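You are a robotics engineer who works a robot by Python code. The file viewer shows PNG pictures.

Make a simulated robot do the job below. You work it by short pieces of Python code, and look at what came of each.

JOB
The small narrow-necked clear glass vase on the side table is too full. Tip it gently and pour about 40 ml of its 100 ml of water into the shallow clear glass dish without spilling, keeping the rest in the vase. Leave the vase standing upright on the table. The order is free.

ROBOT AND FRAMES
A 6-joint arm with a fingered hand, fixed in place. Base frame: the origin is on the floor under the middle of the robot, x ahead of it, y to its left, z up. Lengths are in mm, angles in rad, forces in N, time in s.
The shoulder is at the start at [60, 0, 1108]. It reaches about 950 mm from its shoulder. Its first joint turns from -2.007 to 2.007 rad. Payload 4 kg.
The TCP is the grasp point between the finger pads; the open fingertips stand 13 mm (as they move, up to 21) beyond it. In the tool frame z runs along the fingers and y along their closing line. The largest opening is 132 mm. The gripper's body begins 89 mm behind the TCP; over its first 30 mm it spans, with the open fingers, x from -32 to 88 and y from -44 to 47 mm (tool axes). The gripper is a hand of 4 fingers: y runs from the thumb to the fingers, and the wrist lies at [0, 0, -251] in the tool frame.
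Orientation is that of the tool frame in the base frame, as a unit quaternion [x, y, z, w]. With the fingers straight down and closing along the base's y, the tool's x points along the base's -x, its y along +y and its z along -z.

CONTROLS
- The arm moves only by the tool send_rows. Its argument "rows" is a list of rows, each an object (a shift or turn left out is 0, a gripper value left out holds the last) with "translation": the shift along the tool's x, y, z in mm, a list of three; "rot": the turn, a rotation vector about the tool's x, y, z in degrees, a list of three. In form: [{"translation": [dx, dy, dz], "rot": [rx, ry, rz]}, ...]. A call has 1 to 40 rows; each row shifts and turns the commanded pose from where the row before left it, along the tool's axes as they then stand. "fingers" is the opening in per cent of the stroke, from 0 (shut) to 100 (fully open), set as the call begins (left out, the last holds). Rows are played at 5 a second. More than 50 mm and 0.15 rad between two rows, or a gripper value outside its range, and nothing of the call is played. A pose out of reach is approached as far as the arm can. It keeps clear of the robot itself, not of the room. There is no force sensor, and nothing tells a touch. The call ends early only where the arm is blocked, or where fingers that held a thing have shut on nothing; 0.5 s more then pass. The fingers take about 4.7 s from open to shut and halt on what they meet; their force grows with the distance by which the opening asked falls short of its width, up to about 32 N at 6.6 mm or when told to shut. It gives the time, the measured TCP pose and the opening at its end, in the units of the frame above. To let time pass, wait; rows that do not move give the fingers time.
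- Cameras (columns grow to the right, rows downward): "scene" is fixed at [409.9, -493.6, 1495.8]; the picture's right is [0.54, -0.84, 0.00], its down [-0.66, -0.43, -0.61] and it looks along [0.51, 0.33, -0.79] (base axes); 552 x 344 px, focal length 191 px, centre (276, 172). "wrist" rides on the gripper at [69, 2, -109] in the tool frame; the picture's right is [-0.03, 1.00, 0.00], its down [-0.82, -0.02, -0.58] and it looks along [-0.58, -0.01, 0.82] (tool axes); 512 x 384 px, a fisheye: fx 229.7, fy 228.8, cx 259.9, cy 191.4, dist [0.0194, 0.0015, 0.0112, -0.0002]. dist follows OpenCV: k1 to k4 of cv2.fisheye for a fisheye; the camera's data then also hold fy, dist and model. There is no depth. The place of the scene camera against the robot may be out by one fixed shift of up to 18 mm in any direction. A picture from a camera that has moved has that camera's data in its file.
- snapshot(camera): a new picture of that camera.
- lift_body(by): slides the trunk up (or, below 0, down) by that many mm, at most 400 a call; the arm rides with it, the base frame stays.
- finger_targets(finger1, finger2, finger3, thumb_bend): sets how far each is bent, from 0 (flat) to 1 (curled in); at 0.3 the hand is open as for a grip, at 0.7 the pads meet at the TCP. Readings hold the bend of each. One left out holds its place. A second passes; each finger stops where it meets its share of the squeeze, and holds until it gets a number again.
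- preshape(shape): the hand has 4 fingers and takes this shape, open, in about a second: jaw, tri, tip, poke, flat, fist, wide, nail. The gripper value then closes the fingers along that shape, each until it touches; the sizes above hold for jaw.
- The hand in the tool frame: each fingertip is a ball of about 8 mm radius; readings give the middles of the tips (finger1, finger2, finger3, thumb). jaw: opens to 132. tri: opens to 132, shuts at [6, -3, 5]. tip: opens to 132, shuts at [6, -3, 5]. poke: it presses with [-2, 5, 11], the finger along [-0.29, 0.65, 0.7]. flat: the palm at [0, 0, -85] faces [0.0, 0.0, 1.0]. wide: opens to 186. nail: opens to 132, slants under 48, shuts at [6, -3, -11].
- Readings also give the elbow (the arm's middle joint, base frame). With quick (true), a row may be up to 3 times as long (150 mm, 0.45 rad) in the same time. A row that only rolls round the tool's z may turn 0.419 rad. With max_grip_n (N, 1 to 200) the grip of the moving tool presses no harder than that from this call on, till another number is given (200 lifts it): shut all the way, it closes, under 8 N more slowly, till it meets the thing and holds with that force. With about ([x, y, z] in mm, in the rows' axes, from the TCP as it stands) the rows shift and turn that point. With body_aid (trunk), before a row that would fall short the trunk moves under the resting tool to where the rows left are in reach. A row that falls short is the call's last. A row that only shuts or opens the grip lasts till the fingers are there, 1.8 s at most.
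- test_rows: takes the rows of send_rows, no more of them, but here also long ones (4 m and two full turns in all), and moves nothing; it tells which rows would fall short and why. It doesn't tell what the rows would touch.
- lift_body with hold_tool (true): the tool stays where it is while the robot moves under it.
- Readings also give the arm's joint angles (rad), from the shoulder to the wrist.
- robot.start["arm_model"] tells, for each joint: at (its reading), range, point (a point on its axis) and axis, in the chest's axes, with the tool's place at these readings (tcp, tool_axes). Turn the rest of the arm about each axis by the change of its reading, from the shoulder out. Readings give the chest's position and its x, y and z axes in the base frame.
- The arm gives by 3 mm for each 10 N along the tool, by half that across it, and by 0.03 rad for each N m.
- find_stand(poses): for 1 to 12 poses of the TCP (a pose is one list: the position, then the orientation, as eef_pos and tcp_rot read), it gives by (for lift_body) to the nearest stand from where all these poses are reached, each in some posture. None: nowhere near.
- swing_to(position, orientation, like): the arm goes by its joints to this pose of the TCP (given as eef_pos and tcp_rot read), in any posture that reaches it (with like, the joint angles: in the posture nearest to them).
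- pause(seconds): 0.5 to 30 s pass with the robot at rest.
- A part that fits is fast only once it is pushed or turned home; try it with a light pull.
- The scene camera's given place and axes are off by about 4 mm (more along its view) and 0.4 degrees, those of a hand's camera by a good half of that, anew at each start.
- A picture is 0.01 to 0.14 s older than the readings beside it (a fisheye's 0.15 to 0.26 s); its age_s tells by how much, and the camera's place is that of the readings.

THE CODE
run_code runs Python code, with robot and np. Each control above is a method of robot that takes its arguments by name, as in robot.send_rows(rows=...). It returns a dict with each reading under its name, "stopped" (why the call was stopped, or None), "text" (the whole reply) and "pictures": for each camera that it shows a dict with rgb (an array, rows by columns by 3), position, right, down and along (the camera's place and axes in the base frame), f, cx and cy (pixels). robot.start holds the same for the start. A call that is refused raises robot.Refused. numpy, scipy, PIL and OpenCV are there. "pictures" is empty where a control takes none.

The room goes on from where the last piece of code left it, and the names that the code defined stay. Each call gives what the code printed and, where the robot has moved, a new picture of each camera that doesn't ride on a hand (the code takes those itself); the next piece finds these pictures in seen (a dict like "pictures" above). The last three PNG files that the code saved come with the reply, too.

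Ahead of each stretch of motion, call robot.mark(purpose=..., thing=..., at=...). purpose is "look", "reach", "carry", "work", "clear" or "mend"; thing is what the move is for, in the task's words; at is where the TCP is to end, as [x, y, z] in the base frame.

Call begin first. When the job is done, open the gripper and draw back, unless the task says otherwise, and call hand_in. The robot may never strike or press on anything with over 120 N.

Request:
begin()

```text
The code runs in /workdir/runs/start0.
clock: 0.0
eef_pos: [393.4, 390.4, 1040.5]
tcp_rot: [0.0, 1.0, 0.0, 0.0]
opening: 131.7
shape: jaw
bend: [0.3, 0.3, 0.3, 0.3]
fingertips: [[17.6, 74.1, 4.4], [-18.0, 74.1, 5.2], [-17.9, -74.5, 5.0], [17.5, -74.3, 5.1]]
joint angles: [-0.862, 0.562, 0.0, 1.567, 0.0, 1.012, -0.709]
elbow: [214.8, 182.1, 1418.7]
trunk travel left (down, up): [-815.0, 175.0]
chest position: [0.8, 0.4, 1107.8]
chest axes: [[1.0, -0.0002, 0.0], [0.0002, 1.0, 0.0], [0.0, 0.0, 1.0]]
at 0 s; pictures: scene
```

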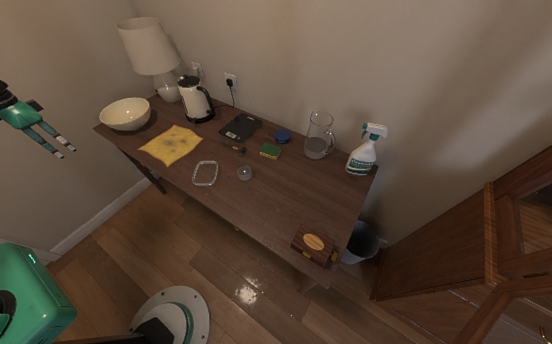

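```python
from PIL import Image
import json
s=robot.start
for k,v in s.items():
    if k not in('pictures',): print(k,v)
p=s['pictures']['scene']
print({k:v for k,v in p.items() if k!='rgb'})
im=Image.fromarray(p['rgb']); im.resize((1656,1032),Image.LANCZOS).save('s0.png')
im.crop((170,120,290,210)).resize((1200,900),Image.BICUBIC).save('s0c.png')
w=robot.snapshot(camera='wrist')
print(w['text'])
pw=w['pictures']['wrist']
print({k:v for k,v in pw.items() if k!='rgb'})
Image.fromarray(pw['rgb']).resize((1024,768),Image.LANCZOS).save('w0.png')
```

```text
stopped None
text clock: 0.0
eef_pos: [393.4, 390.4, 1040.5]
tcp_rot: [0.0, 1.0, 0.0, 0.0]
opening: 131.7
shape: jaw
bend: [0.3, 0.3, 0.3, 0.3]
fingertips: [[17.6, 74.1, 4.4], [-18.0, 74.1, 5.2], [-17.9, -74.5, 5.0], [17.5, -74.3, 5.1]]
joint angles: [-0.862, 0.562, 0.0, 1.567, 0.0, 1.012, -0.709]
elbow: [214.8, 182.1, 1418.7]
trunk travel left (down, up): [-815.0, 175.0]
chest position: [0.8, 0.4, 1107.8]
chest axes: [[1.0, -0.0002, 0.0], [0.0002, 1.0, 0.0], [0.0, 0.0, 1.0]]
clock 0.0
eef_pos [393.4, 390.4, 1040.5]
tcp_rot [0.0, 1.0, 0.0, 0.0]
opening 131.7
shape jaw
bend [0.3, 0.3, 0.3, 0.3]
fingertips [[17.6, 74.1, 4.4], [-18.0, 74.1, 5.2], [-17.9, -74.5, 5.0], [17.5, -74.3, 5.1]]
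joint angles [-0.862, 0.562, 0.0, 1.567, 0.0, 1.012, -0.709]
elbow [214.8, 182.1, 1418.7]
trunk travel left (down, up) [-815.0, 175.0]
chest position [0.8, 0.4, 1107.8]
chest axes [[1.0, -0.0002, 0.0], [0.0002, 1.0, 0.0], [0.0, 0.0, 1.0]]
arm_model {'at': [-0.86184, 0.56147, 0.0, 1.56731, 0.0, 1.01281, -0.70878], 'range': [[-1.95477, 1.95477], [-0.31416, 2.70526], [0.0, 0.0], [0.03491, 2.56563], [-2.86234, 2.86234], [-2.00713, 2.00713], [-3.00197, 3.00197]], 'point': [[60.0, 0.0, -100.0], [60.0, 0.0, 0.0], [100.5, 47.3, 99.0], [215.7, 181.5, 310.1], [281.6, 258.3, 290.9], [394.3, 389.8, 182.8], [394.3, 389.7, 112.8]], 'axis': [[0.0, 0.0, -1.0], [-0.759, 0.651, 0.0], [0.0, 0.0, 0.0], [-0.759, 0.651, 0.0], [0.5522, 0.6439, -0.5296], [-0.7591, 0.651, 0.0], [0.0, -0.0001, -1.0]], 'slides': [False, False, False, False, False, False, False], 'tcp': [394.3, 389.7, -68.6], 'tool_axes': [[-1.0, 0.0001, 0.0], [0.0001, 1.0, -0.0001], [0.0, -0.0001, -1.0]]}
{'position': array([ 409.9, -493.6, 1495.8]), 'right': array([ 0.5419, -0.8405,  0.    ]), 'down': array([-0.6643, -0.4283, -0.6125]), 'along': array([ 0.5148,  0.3319, -0.7904]), 'f': 190.8, 'cx': 276.0, 'cy': 172.0, 'age_s': 0.024}
taken
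{'position': array([ 325.2,  390.9, 1148.7]), 'right': array([ 2.490e-02,  9.997e-01, -6.000e-04]), 'down': array([ 0.8155, -0.0199,  0.5784]), 'along': array([ 0.5782, -0.0148, -0.8157]), 'f': 229.7, 'cx': 259.9, 'cy': 191.4, 'fy': 228.8, 'dist': array([ 0.0194,  0.0015,  0.0112, -0.0002]), 'model': 'fisheye', 'age_s': 0.204}
at 0 s; pictures: s0.png, s0c.png, w0.png
```

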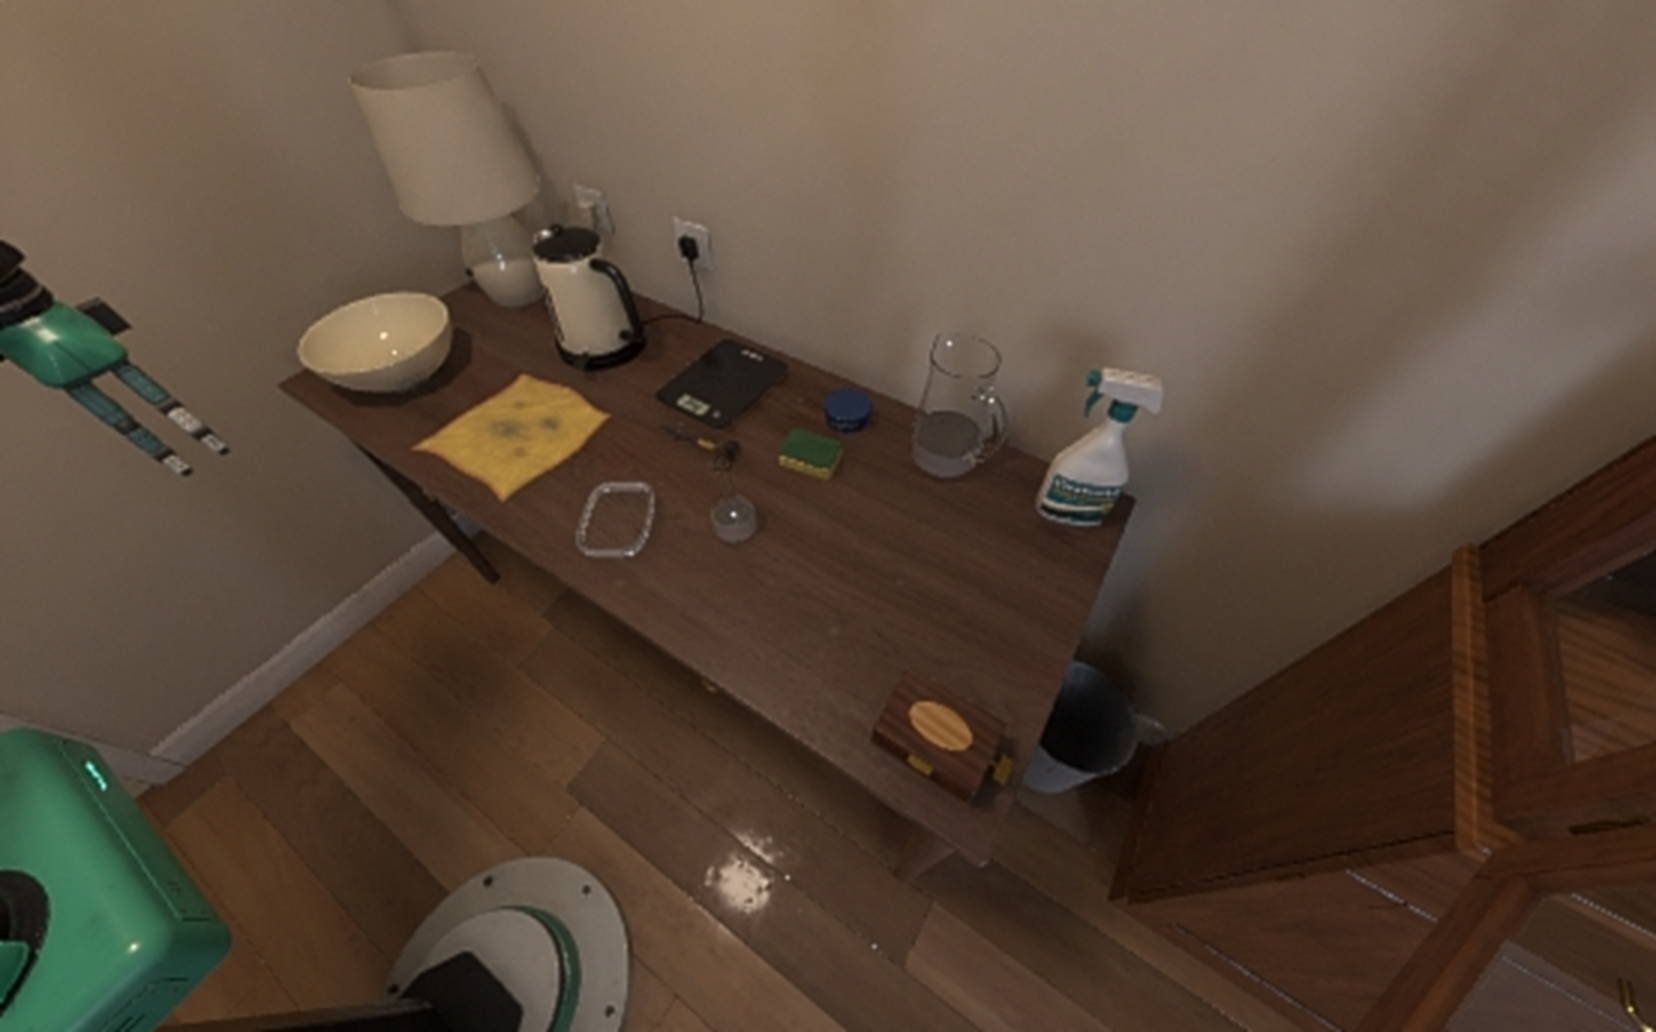

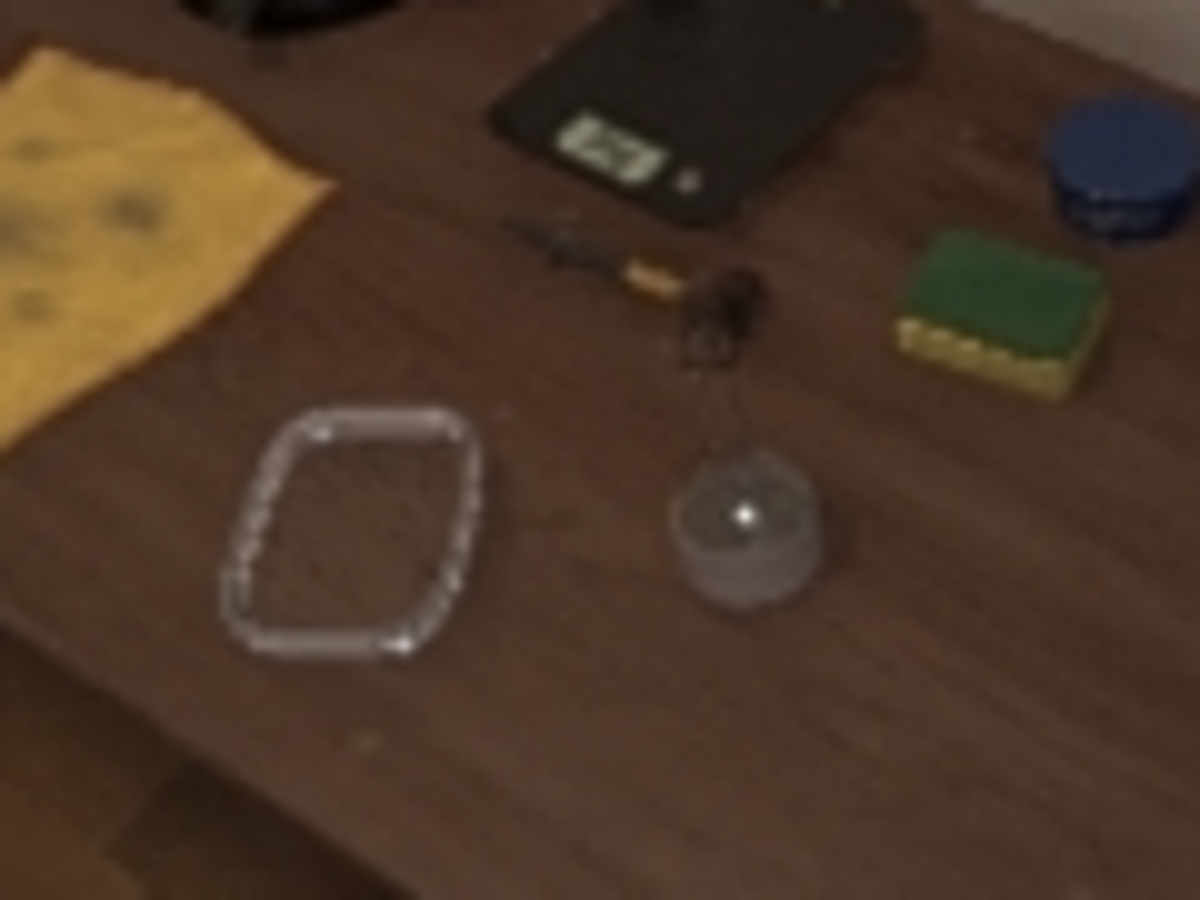

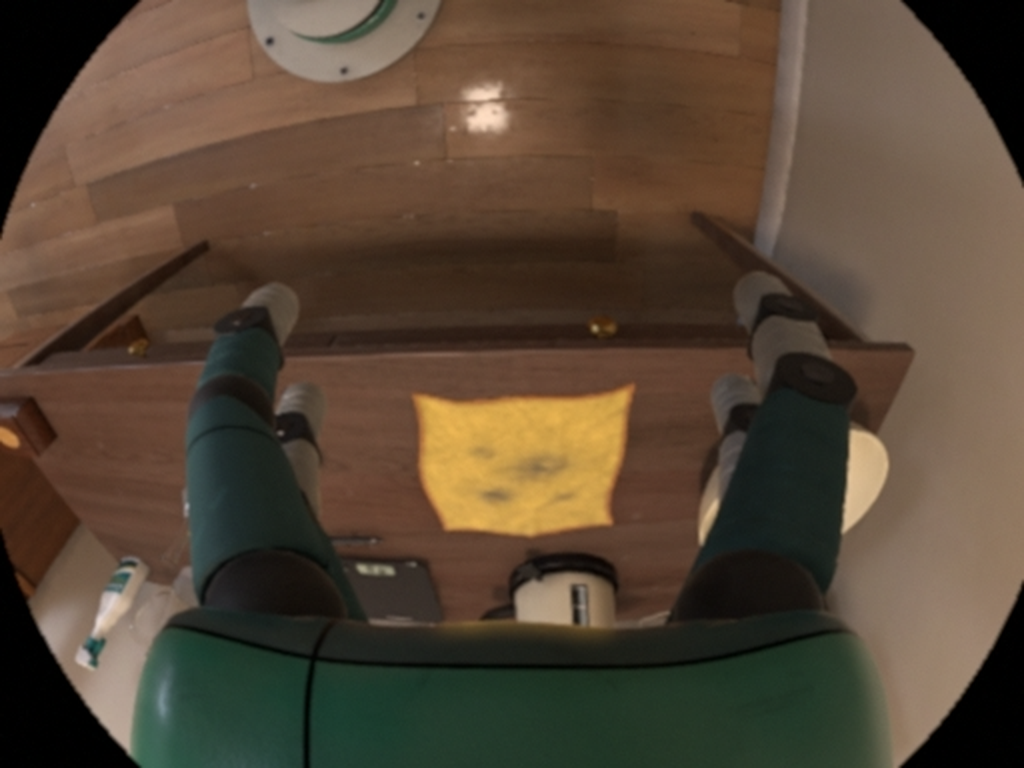

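```python
import cv2
from scipy.spatial.transform import Rotation as R
from scipy.optimize import least_squares
def ray(p,u,v):
    if 'dist' in p:
        xd=(u-p['cx'])/p['f']; yd=(v-p['cy'])/p['fy']
        td=np.hypot(xd,yd); k=p['dist']; t=td
        for _ in range(30):
            t=t-(t*(1+k[0]*t**2+k[1]*t**4+k[2]*t**6+k[3]*t**8)-td)/(1+3*k[0]*t**2+5*k[1]*t**4+7*k[2]*t**6+9*k[3]*t**8)
        d=np.array([np.sin(t)*xd/td,np.sin(t)*yd/td,np.cos(t)])
    else:
        d=np.array([(u-p['cx'])/p['f'],(v-p['cy'])/p['f'],1])
    d=d[0]*np.array(p['right'])+d[1]*np.array(p['down'])+d[2]*np.array(p['along'])
    return np.array(p['position']),d/np.linalg.norm(d)
def proj(p,X):
    X=np.atleast_2d(X)-np.array(p['position'])
    x=X@np.array(p['right']);y=X@np.array(p['down']);z=X@np.array(p['along'])
    if 'dist' in p:
        r=np.hypot(x,y);t=np.arctan2(r,z);k=p['dist']
        td=t*(1+k[0]*t**2+k[1]*t**4+k[2]*t**6+k[3]*t**8)
        return np.c_[p['cx']+p['f']*td*x/r,p['cy']+p['fy']*td*y/r]
    return np.c_[p['cx']+p['f']*x/z,p['cy']+p['f']*y/z]
def onz(p,u,v,z):
    o,d=ray(p,u,v); return o+d*(z-o[2])/d[2]
def tri(*obs):
    A=np.zeros((3,3));b=np.zeros(3);rs=[ray(*o) for o in obs]
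    for o,d in rs:
        M=np.eye(3)-np.outer(d,d);A+=M;b+=M@o
    X=np.linalg.solve(A,b)
    return X.round(1),[round(np.linalg.norm(np.cross(X-o,d)),1) for o,d in rs]
ps0=p;pw0=pw
for a,b in [((413,447),(635,383)),((503,499),(412,394)),((611,416),(443,529)),((524,375),(612,524)),((279,385),(914,350)),((693,406),(376,570))]:
    print(tri((ps0,a[0]/3,a[1]/3),(pw0,b[0]/2,b[1]/2)))
print(proj(ps0,np.array([[393.4-18,390.4-74,1035.5],[393.4+18,390.4-74,1035.5],[393.4-18,390.4+74,1035.5],[393.4+18,390.4+74,1035.5]]))*3)
print(proj(pw0,np.array([[393.4-18,390.4-74,1035.5],[393.4+18,390.4-74,1035.5],[393.4-18,390.4+74,1035.5],[393.4+18,390.4+74,1035.5]]))*2)
```

```text
(array([608.2, 507.4, 766.9]), [np.float64(7.9), np.float64(7.9)])
(array([615. , 271.7, 770.3]), [np.float64(8.3), np.float64(8.3)])
(array([855.6, 271.7, 766.9]), [np.float64(7.6), np.float64(7.6)])
(array([851.2, 509.3, 764.2]), [np.float64(5.7), np.float64(5.7)])
(array([572.5, 903.5, 754.1]), [np.float64(7.2), np.float64(7.2)])
(array([949.1, 150. , 782.6]), [np.float64(5.6), np.float64(5.6)])
[[176.84627196 476.83688086]
 [213.52629165 456.37213845]
 [117.78535426 425.0918378 ]
 [153.4292612  407.50486713]]
[[273.00994352 305.3357909 ]
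 [304.3638861  401.51956703]
 [774.26633985 294.69274055]
 [747.09823627 392.84602096]]
at 0 s; pictures: none, as the robot has not moved
```

```python
im=Image.fromarray(ps0['rgb'])
im.crop((0,70,100,170)).resize((1000,1000),Image.BICUBIC).save('a.png')
c=np.array(im.crop((224,140,264,190)).resize((800,1000),Image.BICUBIC)).astype(float)
Image.fromarray(np.clip((c-30)*2.5,0,255).astype('uint8')).save('b.png')
Image.fromarray(pw0['rgb']).crop((30,200,190,340)).resize((1120,980),Image.BICUBIC).save('c.png')
for z in (760,):
    for n,uv in dict(vase_base=(245,175.5),d1=(200,161),d2=(217,161),d3=(211,185.5),d4=(193,184.5)).items(): print(n,onz(ps0,*uv,z))
```

```text
vase_base [790.42246735 -70.82514428 760.        ]
d1 [738.53234409 180.12185676 760.        ]
d2 [785.58149908 107.14748    760.        ]
d3 [659.82262544  25.26682679 760.        ]
d4 [618.58141416  99.50971447 760.        ]
at 0 s; pictures: a.png, b.png, c.png
```

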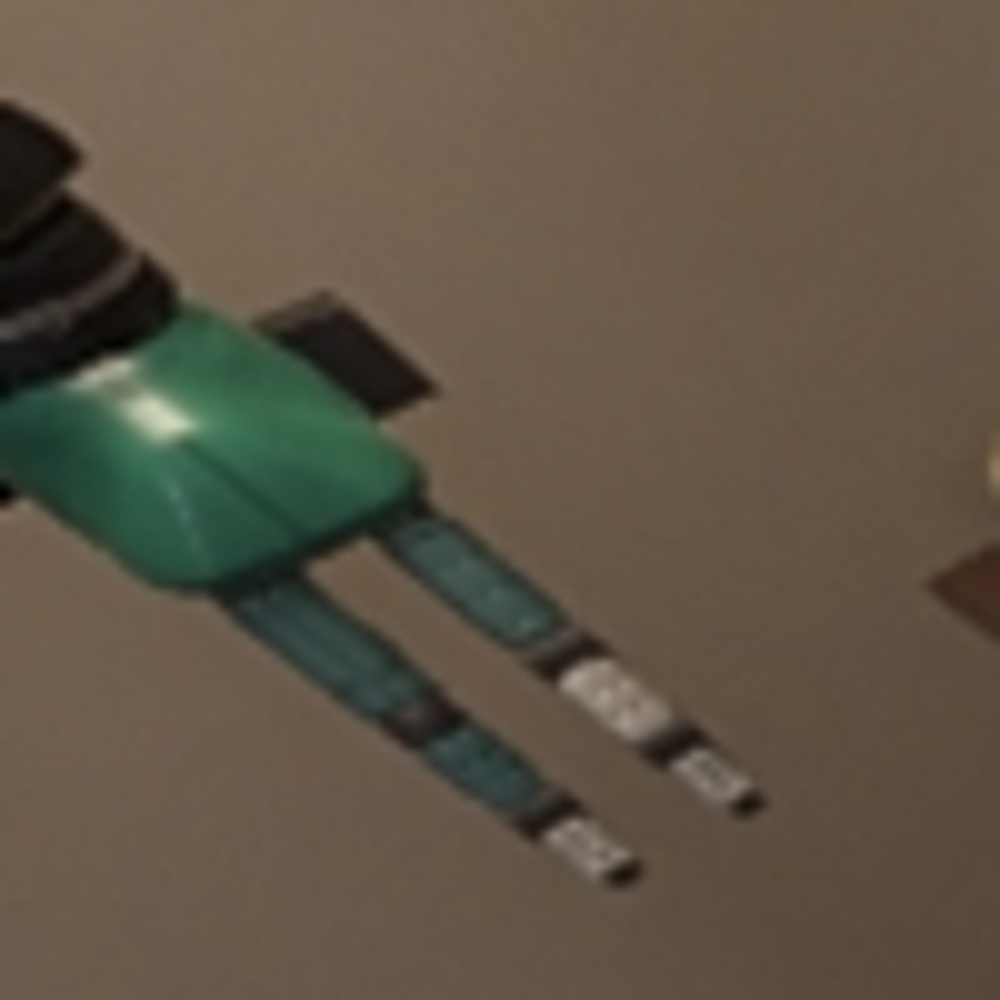

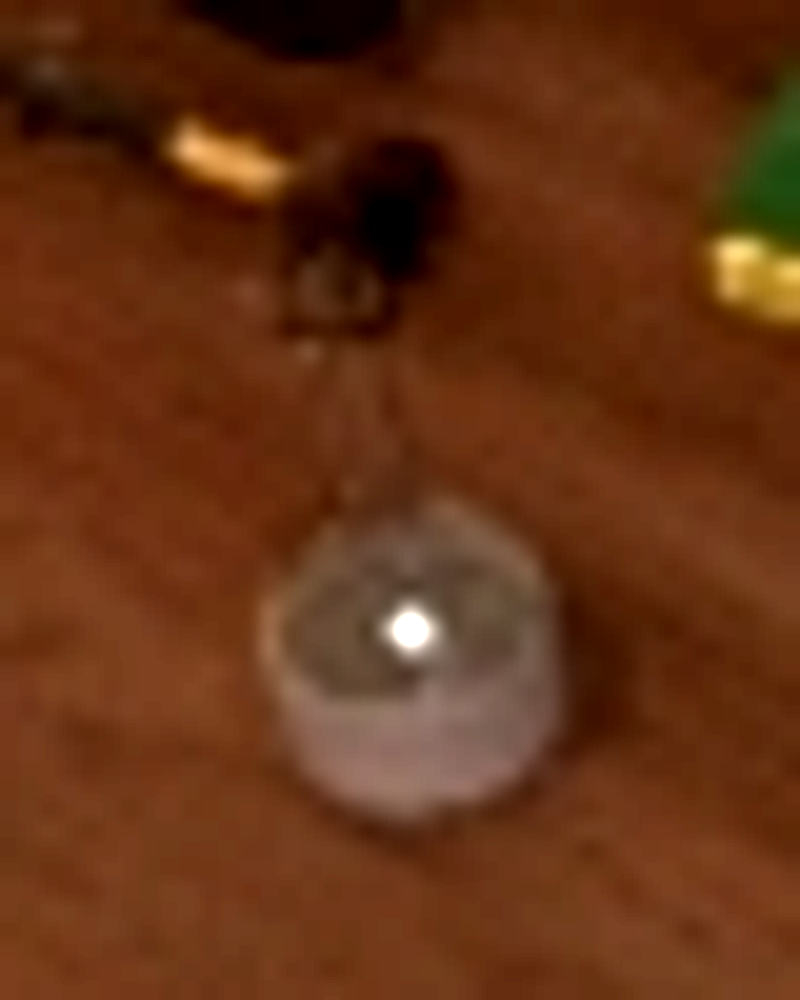

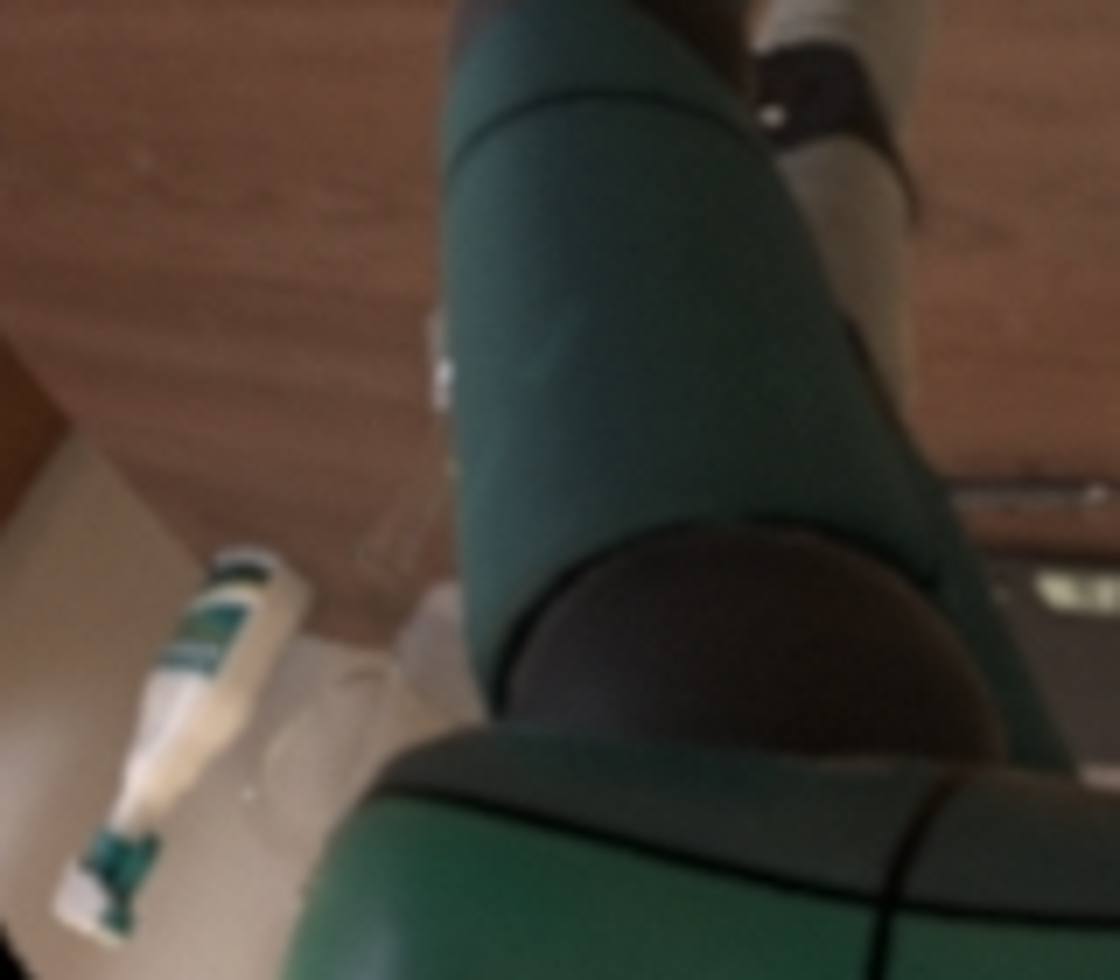

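```python
am=robot.start['arm_model']
def fk(q,chest=np.array([0.8,0.4,1107.8]),pts=False):
    T=np.eye(4);P=[]
    for i in range(7):
        a=np.array(am['axis'][i]);pt=np.array(am['point'][i])
        P.append(T[:3,:3]@pt+T[:3,3]+chest)
        if np.linalg.norm(a)<.5: continue
        Rm=R.from_rotvec(a/np.linalg.norm(a)*(q[i]-am['at'][i])).as_matrix()
        M=np.eye(4);M[:3,:3]=Rm;M[:3,3]=pt-Rm@pt;T=T@M
    pos=T[:3,:3]@np.array(am['tcp'])+T[:3,3]+chest
    Rt=T[:3,:3]@np.array(am['tool_axes']).T
    return (pos,Rt,P) if pts else (pos,Rt)
idx=[0,1,3,4,5,6]
def ik(pos,Rt,q0,chest=np.array([0.8,0.4,1107.8])):
    def f(x):
        q=np.zeros(7);q[idx]=x;a,b=fk(q,chest)
        return np.r_[a-pos,300*R.from_matrix(b.T@Rt).as_rotvec()]
    rg=np.array(am['range'])[idx]
    r=least_squares(f,np.array(q0)[idx],bounds=(rg[:,0],rg[:,1]))
    q=np.zeros(7);q[idx]=r.x;return q,np.linalg.norm(r.fun)
def Rside(h,pitch=0):
    h=np.radians(h);pt=np.radians(pitch)
    z=np.array([np.cos(h)*np.cos(pt),np.sin(h)*np.cos(pt),-np.sin(pt)]);y=np.array([np.sin(h),-np.cos(h),0]);return np.c_[np.cross(y,z),y,z]
print(tri((ps0,224+335/20,140+290/20),(pw0,30+380/7,200+560/7)))
q0=np.array(robot.start['joint angles'])
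R1=Rside(-5.5);P1=np.array([590,-25,940.])
q1,e=ik(P1,R1,[0,1,0,2,0,-1.3,1.57]);print(q1.round(3),e)
for t in np.linspace(0,1,11):
    a,b,P=fk(q0+(q1-q0)*t,pts=True);print(a.round(),b[:,2].round(2),P[5].round(),P[3].round())
qg,e=ik(np.array([790,-70,865.]),R1,q1);print(qg.round(3),e)
```

```text
(array([779. , -81.2, 911.7]), [np.float64(8.3), np.float64(8.3)])
[ 0.004  1.164  0.     2.416  0.101 -2.007  1.614] 0.14331128261563855
[ 395.  390. 1039.] [ 0.  0. -1.] [ 395.  390. 1290.] [ 217.  182. 1418.]
[452. 386. 989.] [ 0.11  0.11 -0.99] [ 425.  358. 1237.] [ 245.  181. 1403.]
[506. 370. 947.] [ 0.23  0.2  -0.95] [ 448.  319. 1186.] [ 273.  175. 1387.]
[555. 341. 915.] [ 0.37  0.26 -0.89] [ 461.  276. 1139.] [ 301.  165. 1370.]
[596. 301. 891.] [ 0.51  0.28 -0.81] [ 466.  230. 1095.] [ 327.  151. 1352.]
[626. 252. 878.] [ 0.65  0.27 -0.71] [ 462.  184. 1056.] [ 352.  134. 1333.]
[644. 197. 873.] [ 0.77  0.23 -0.59] [ 450.  139. 1021.] [ 375.  112. 1313.]
[650. 138. 878.] [ 0.88  0.16 -0.46] [430.  97. 992.] [ 395.   88. 1293.]
[642.  79. 891.] [ 0.95  0.08 -0.31] [404.  59. 969.] [ 411.   60. 1272.]
[622.  24. 912.] [ 0.99 -0.01 -0.16] [373.  26. 952.] [ 424.   30. 1250.]
[590. -25. 940.] [ 1.  -0.1 -0. ] [340.  -1. 940.] [ 4.340e+02 -1.000e+00  1.228e+03]
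[ 0.096  1.359  0.     1.596 -0.    -1.385  1.571] 4.948570217976285e-13
at 0 s; pictures: none, as the robot has not moved
```

```python
R1=Rside(-6,8);P1=np.array([640,-50,905.])
q1,e=ik(P1,R1,[0,1,0,2,0,-1.3,1.57]);print(q1.round(3),e)
low=1e9
for t in np.linspace(0,1,11):
    a,b,P=fk(q0+(q1-q0)*t,pts=True)
    tips=a+np.array([[x,y,13] for x in(-26,26) for y in(-82,82)])@b.T
    low=min(low,tips[:,2].min());print(a.round(),tips[:,2].min().round(),tips[:,0].max().round())
assert e<.01 and low>805
robot.mark(purpose='reach',thing='small narrow-necked clear glass vase',at=P1.tolist())
r=robot.swing_to(position=P1.tolist(),orientation=R.from_matrix(R1).as_quat().tolist(),like=q1.tolist())
print(r['text'])
import time
time.sleep(.4)
def snap(c='wrist'): return robot.snapshot(camera=c)['pictures'][c]
pw1=snap();Image.fromarray(pw1['rgb']).resize((1536,1152),Image.BICUBIC).save('w1.png')
```

```text
[ 0.073  1.13   0.     2.254  0.031 -1.674  1.578] 3.4326706827988624e-13
[ 395.  390. 1039.] 1026.0 421.0
[455. 382. 994.] 969.0 506.0
[512. 362. 956.] 919.0 582.0
[563. 331. 925.] 879.0 644.0
[607. 290. 901.] 844.0 689.0
[642. 241. 884.] 819.0 716.0
[666. 185. 875.] 806.0 734.0
[678. 126. 873.] 806.0 735.0
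[677.  65. 878.] 818.0 719.0
[664.   6. 888.] 843.0 688.0
[640. -50. 905.] 877.0 665.0
clock: 4.4
eef_pos: [639.5, -50.1, 905.3]
tcp_rot: [0.754, -0.039, 0.655, 0.031]
opening: 131.7
shape: jaw
bend: [0.3, 0.3, 0.3, 0.3]
fingertips: [[17.6, 74.1, 4.4], [-18.0, 74.1, 5.2], [-17.9, -74.5, 5.0], [17.5, -74.3, 5.1]]
joint angles: [0.077, 1.131, 0.0, 2.251, 0.023, -1.672, 1.581]
elbow: [428.8, -31.0, 1241.5]
trunk travel left (down, up): [-815.0, 175.0]
chest position: [0.8, 0.3, 1107.8]
chest axes: [[1.0, 0.0, 0.0], [0.0, 1.0, 0.0001], [0.0, -0.0001, 1.0]]
at 4 s; pictures: scene, w1.png
```

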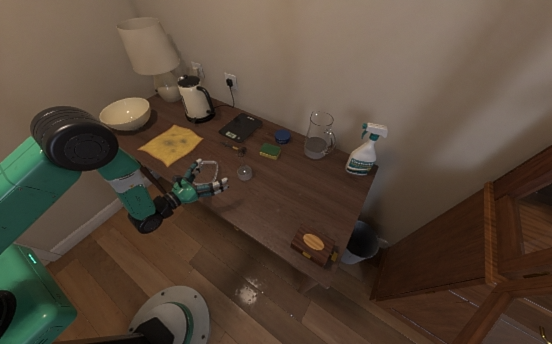

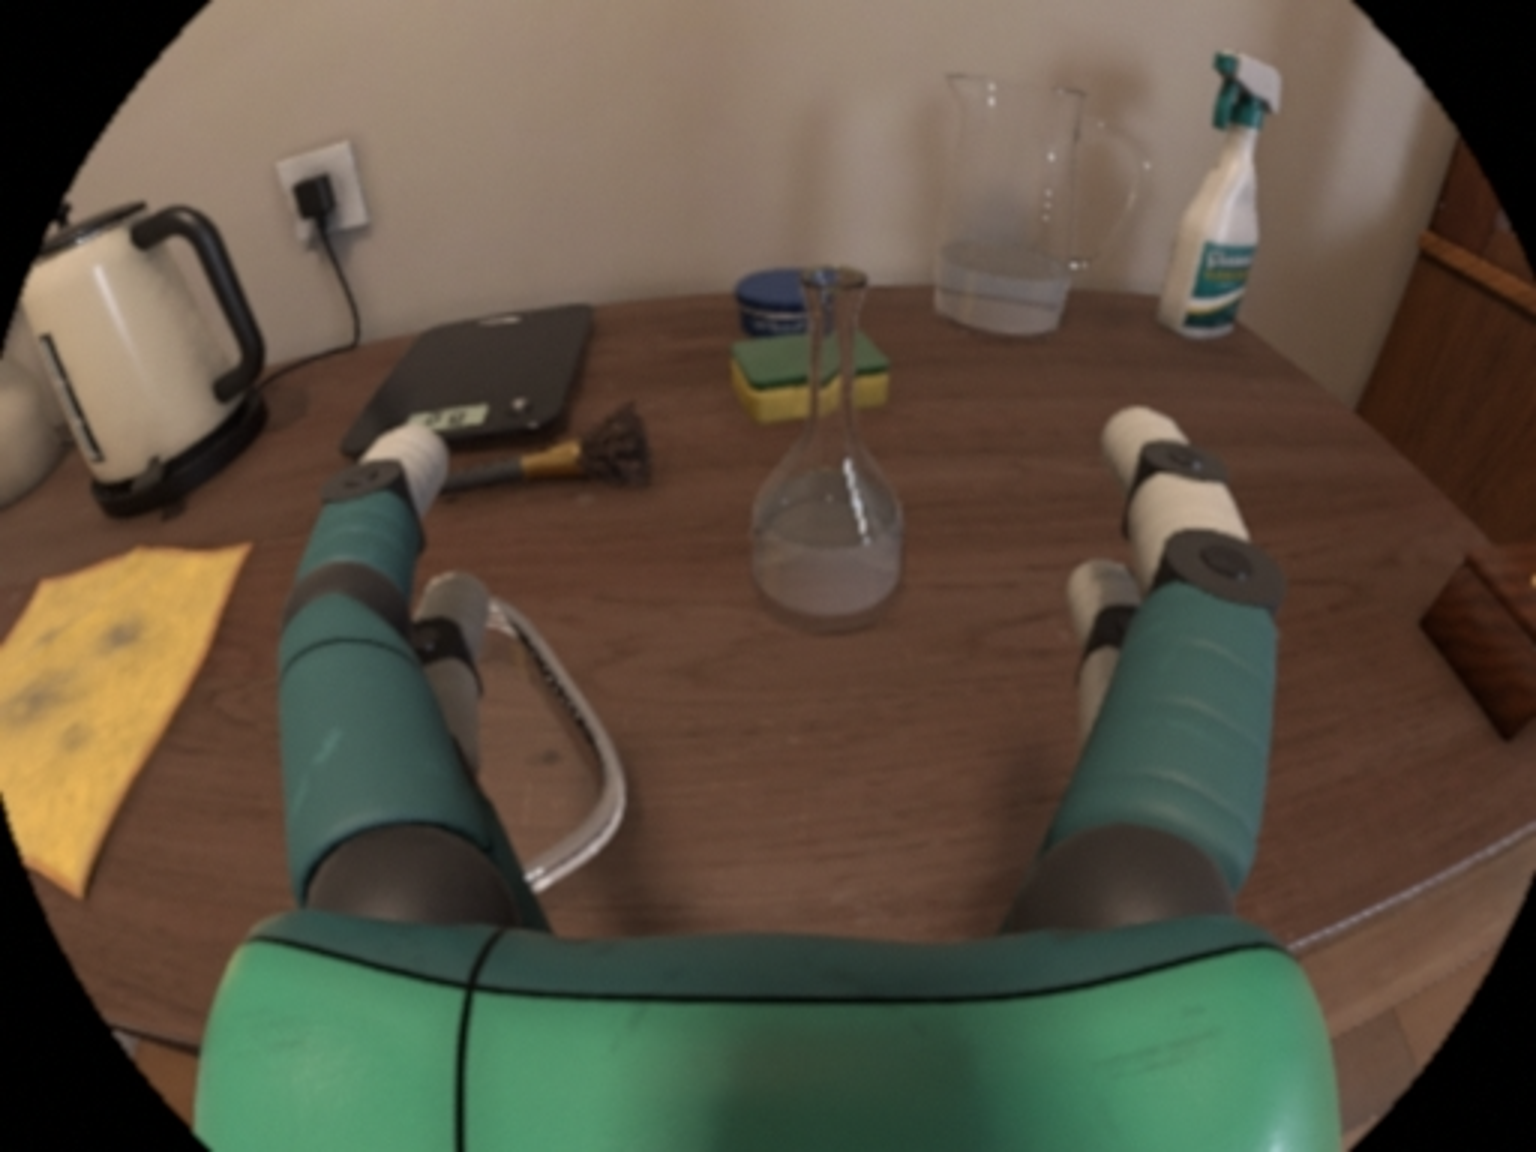

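```python
def avg(c='wrist',n=6):
    ps=[snap(c) for _ in range(n)];p=dict(ps[-1]);a=np.array([q['rgb'] for q in ps]).astype(float);p['rgb']=a.mean(0);p['sd']=a.std(0).mean();return p
def crop(p,box,s,name,gain=True,curves=(),lo=1,hi=99.5):
    a=np.array(p['rgb'],float)[box[1]:box[3],box[0]:box[2]]
    a=cv2.resize(a,None,fx=s,fy=s,interpolation=cv2.INTER_CUBIC)
    if gain:
        l,h=np.percentile(a,[lo,hi]);a=(a-l)/(h-l)*255
    a=np.ascontiguousarray(np.clip(a,0,255).astype('uint8'))
    for uv,col in curves:
        for u,v in uv: cv2.circle(a,(int(round((u-box[0])*s)),int(round((v-box[1])*s))),1,col,-1)
    Image.fromarray(a).save(name)
pw1=avg();ps1=avg('scene');print(pw1['sd'],ps1['sd'],{k:v for k,v in pw1.items() if k!='rgb'})
crop(pw1,(230,80,320,220),8,'a.png')
crop(ps1,(160,135,270,215),10,'b.png')
print(tri((pw1,250/3,543/3),(pw0,443/2,529/2)))
print(tri((pw1,82/3,899/3),(pw0,412/2,394/2)))
print(tri((pw1,520/3,403/3),(pw0,347/2,565/2)))
```

```text
3.512961850702649 0.6866829365520595 {'position': array([542.3, -43.8, 988.8]), 'right': array([-0.1035, -0.9941, -0.031 ]), 'down': array([-0.6806,  0.0935, -0.7267]), 'along': array([ 0.7253, -0.0541, -0.6863]), 'f': 229.7, 'cx': 259.9, 'cy': 191.4, 'fy': 228.8, 'dist': array([ 0.0194,  0.0015,  0.0112, -0.0002]), 'model': 'fisheye', 'age_s': 0.201, 'sd': np.float64(3.512961850702649)}
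(array([847.3, 270.4, 767.4]), [np.float64(2.7), np.float64(2.7)])
(array([610.3, 269. , 764.4]), [np.float64(0.6), np.float64(0.6)])
(array([949.6,  95.6, 776.9]), [np.float64(5.2), np.float64(5.2)])
at 4 s; pictures: a.png, b.png
```

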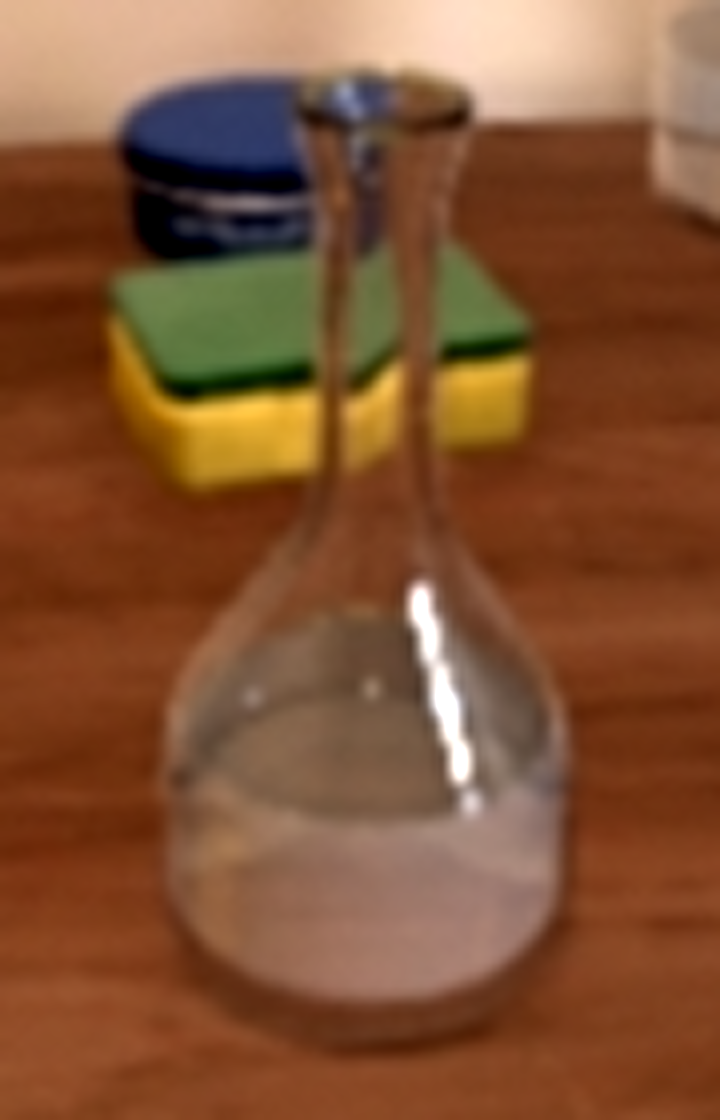

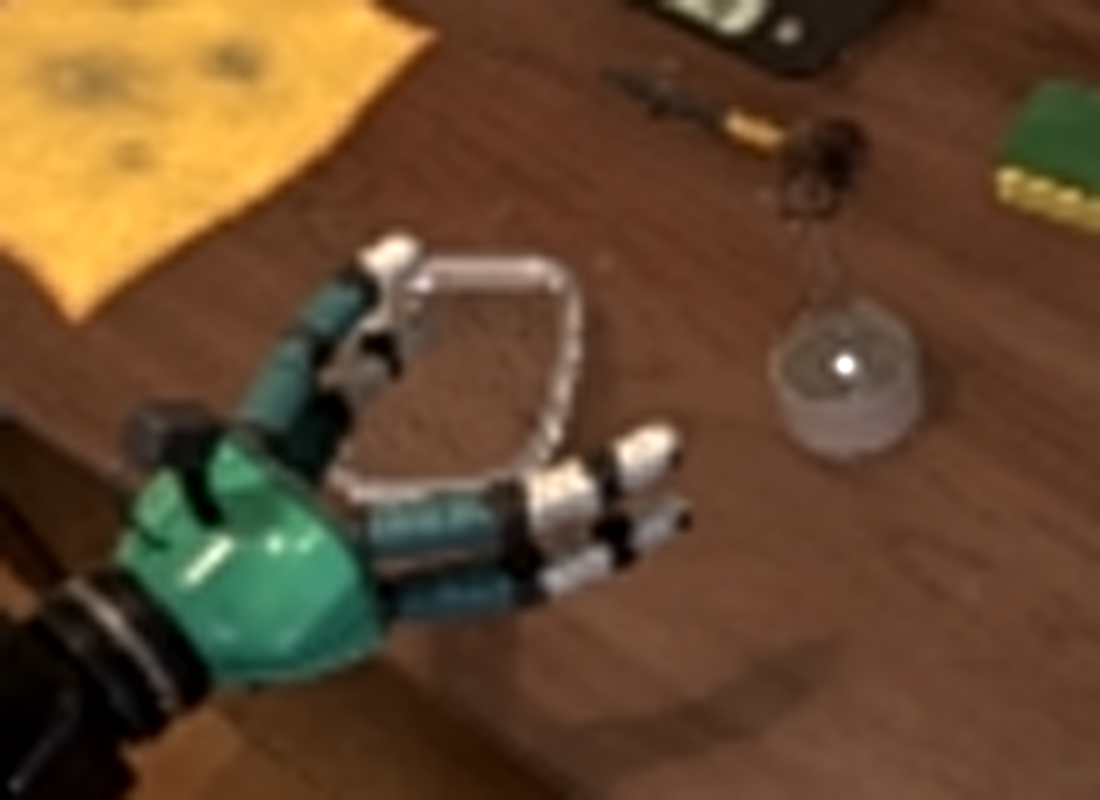

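```python
def pose(r): return np.array(r['eef_pos']),R.from_quat(r['tcp_rot']).as_matrix()
r1=r
Pn,Rn=pose(r1);tips1=Pn+np.array(r1['fingertips'])@Rn.T
print((proj(ps1,tips1)-[160,135])*10)
P0,R0=pose(robot.start);tips0=P0+np.array(robot.start['fingertips'])@R0.T
known=[(tips1[0],(160+65.8,135+44.3)),(tips1[1],(160+67.3,135+51.5)),(tips1[3],(160+40.0,135+25.2)),(tips0[3],(61.5,156.3)),(tips0[2],(74.0,149.3))]
pairs=[((203.8,138.5),[(pw1,250/3,543/3),(pw0,443/2,529/2)]),((167.5,167.5),[(pw1,82/3,899/3),(pw0,412/2,394/2)]),
 ((238.8,138.2),[(pw1,520/3,403/3)]),((240.8,154.3),[(pw1,230+385/8,80+103/8)]),((413/3,447/3),[(pw0,635/2,383/2)]),((279/3,385/3),[(pw0,457,175)])]
def adj(p,x):
    q=dict(p);M=R.from_rotvec(x[3:6]).as_matrix();q['position']=p['position']+x[:3]
    for k in('right','down','along'):q[k]=M@p[k]
    return q
def f(x):
    q=adj(ps1,x);res=[x[:3]/12*.5,x[3:6]/.007*.5]
    for X,uv in known:res.append(proj(q,X)[0]-uv)
    for i,(uv,obs) in enumerate(pairs):
        X=x[6+3*i:9+3*i];res.append(proj(q,X)[0]-uv)
        for o in obs:res.append((proj(o[0],X)[0]-o[1:])*.5)
    return np.concatenate(res)
x0=np.r_[np.zeros(6),np.concatenate([tri((ps1,*uv),*obs)[0] for uv,obs in pairs])]
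s=least_squares(f,x0);print(s.x[:6].round(4),s.x[6:].reshape(-1,3).round(1),s.fun.round(1))
xs=s.x[:6];psc=adj(ps1,xs)
print('surf',tri((psc,244.5,171.0),(pw1,230+368/8,80+730/8)))
for z in(760,765): print('base front',onz(pw1,230+365/8,80+1052/8,z),onz(psc,244.6,181.5,z))
```

```text
[[648.53171458 483.80422736]
 [659.75951041 543.75662566]
 [409.69760679 350.50895397]
 [393.01114059 287.79530853]]
[-9.4614e+00 -4.6047e+00 -1.0313e+00 -1.1000e-03  7.0000e-03 -2.4000e-03] [[848.8 270.1 767.4]
 [609.4 269.3 764.9]
 [941.4  91.1 786.4]
 [773.8 -84.1 909.2]
 [600.8 504.4 766.2]
 [562.6 887.6 760.8]] [-0.4 -0.2 -0.  -0.1  0.5 -0.2  0.   0.5 -0.4 -0.7  0.3  0.4  0.2 -0.5
 -0.5 -0.1 -0.3 -0.1  0.3  0.4 -0.   0.6  0.6 -0.5 -0.2  0.5  0.   0.
 -0.1 -0.2  0.1  0.1  0.2  0.5 -0.2 -0.2 -0.   0.3  0.1  0.3  0.   0.3
  0.2  0.3]
surf (array([773.8, -84. , 801.6]), [np.float64(1.4), np.float64(1.4)])
base front [742.41089373 -78.51434522 760.        ] [746.24696855 -99.57557301 760.        ]
base front [738.03784099 -77.75572754 765.        ] [ 743.89379023 -102.28818899  765.        ]
at 4 s; pictures: none, as the robot has not moved
```

```python
def rz(p,u,v,ax):
    o,d=ray(p,u,v);t=-((o[:2]-ax)@d[:2])/(d[:2]@d[:2]);X=o+t*d;return np.linalg.norm(X[:2]-ax),X[2]
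ax=np.array([773.8,-84.0])
for a,b in [((293,100),(476,103)),((305,160),(461,160)),((314,220),(448,220)),((316,300),(442,300)),((316,400),(438,400)),((313,470),(440,470)),((297,520),(452,520)),((262,570),(483,570)),((222,630),(522,630)),((178,700),(560,700)),((160,780),(572,780)),((163,880),(568,880))]:
    print(np.round(rz(pw1,230+a[0]/8,80+a[1]/8,ax),1),np.round(rz(pw1,230+b[0]/8,80+b[1]/8,ax),1))
# dish outline
ds=[(170+u/10,120+v/10) for u,v in [(330,407),(400,405),(450,408),(475,430),(484,480),(478,545),(463,600),(440,637),(405,658),(330,660),(260,655),(230,630),(219,590),(235,535),(262,465),(290,422)]]
dw=[(u/3,v/3) for u,v in[(497,598),(530,622),(565,668),(600,722),(622,768),(627,800),(615,835),(580,868),(540,892)]]
def sd(X,x):
    c,s=np.cos(x[2]),np.sin(x[2]);d=X[:,:2]-x[:2];q=np.abs(np.c_[d@[c,s],d@[-s,c]])-[x[3]-x[5],x[4]-x[5]]
    return np.linalg.norm(np.maximum(q,0),axis=1)+np.minimum(q.max(1),0)-x[5]
def f(x): return sd(np.array([onz(psc,*u,x[6]) for u in ds]+[onz(pw1,*u,x[6]) for u in dw]),x)
s=least_squares(f,[690,90,.55,75,45,25,780]);print(s.x.round(2),s.fun.round(1));dish=s.x
crop(pw1,(140,185,230,310),8,'a.png')
```

```text
[ 11.5 909.3] [ 12.4 909.2]
[ 10.  900.7] [ 10.6 901. ]
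[  8.9 891.8] [  9.1 892.1]
[  8.8 879.7] [  8.6 880. ]
[  8.9 863.7] [  8.5 864.1]
[  9.5 852. ] [  9.1 852.4]
[ 11.9 843.4] [ 11.2 843.9]
[ 17.3 834.8] [ 16.2 835.4]
[ 23.8 824.2] [ 22.8 825.2]
[ 31.3 811.7] [ 29.7 813. ]
[ 35.1 795.8] [ 33.  797.3]
[ 36.  773.5] [ 34.3 775.3]
[6.7915e+02 7.3830e+01 5.8000e-01 7.3210e+01 5.5900e+01 3.4030e+01
 7.8243e+02] [ 0.3  0.1 -1.3 -5.8 -2.1  1.8  0.8  3.7  5.4  3.4  1.  -2.3  0.7  1.2
 -1.2  1.1  5.2  0.7  1.5 -0.1 -3.  -2.7 -2.6 -2.8 -3.1]
at 4 s; pictures: a.png
```

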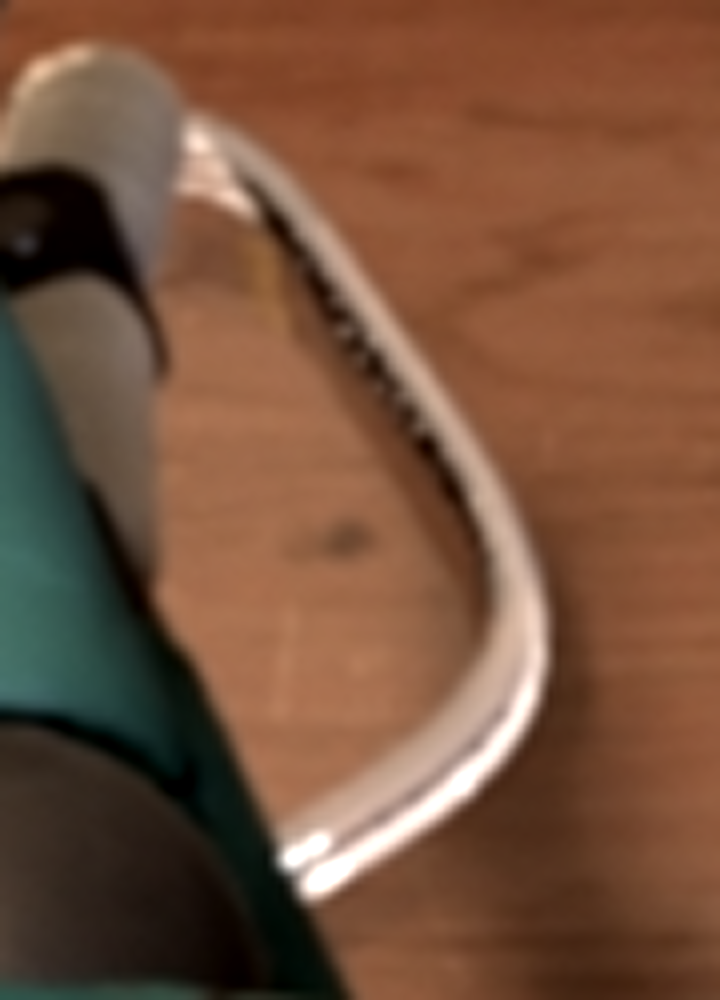

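```python
def rows_from(poses,start):
    P,M=start;rows=[]
    for Pn,Mn in poses:
        rows.append({'translation':(M.T@(Pn-P)).tolist(),'rot':np.degrees(R.from_matrix(M.T@Mn).as_rotvec()).tolist()});P,M=Pn,Mn
    return rows
def ss(t): t=np.clip(t,0,1);return t*t*(3-2*t)
def line(a,b,n):
    rv=R.from_matrix(a[1].T@b[1]).as_rotvec()
    return [(a[0]+(b[0]-a[0])*ss(t),a[1]@R.from_rotvec(rv*ss(t)).as_matrix()) for t in np.arange(1,n+1)/n]
cmd=(P1,R1)
def go(poses,**kw):
    global cmd,r
    r=robot.send_rows(rows=rows_from(poses,cmd),**kw);cmd=poses[-1]
    P,M=pose(r)
    print('t',r['clock'],'stop',r['stopped'],'pos',P,'err',(P-cmd[0]).round(1),np.degrees(R.from_matrix(M@cmd[1].T).as_rotvec()).round(2),'open',r['opening'],'q',r['joint angles'])
    return r
Rg=Rside(-6.7);Pg=np.array([773.8,-83.6,871.])
P2=Pg-55*Rg[:,2]
robot.mark(purpose='reach',thing='small narrow-necked clear glass vase',at=P2.tolist())
go(line(cmd,(P2,Rg),9),fingers=60)
time.sleep(.4)
pw2=avg();r2=r;print(r['fingertips'],pw2['sd'])
crop(pw2,(0,0,512,384),3,'a.png',gain=False)
crop(pw2,(200,50,330,280),5,'b.png')
```

```text
t 6.5 stop None pos [718.9 -78.3 871. ] err [-0.3 -1.1  0. ] [-0.16  0.01  0.05] open 79.5 q [0.119, 1.311, 0.0, 1.869, -0.003, -1.609, 1.569]
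[[18.6, 46.8, 5.8], [-17.7, 46.9, 5.6], [-18.3, -46.7, 5.3], [17.8, -48.1, 5.6]] 4.124291222960089
at 7 s; pictures: scene, a.png, b.png
```

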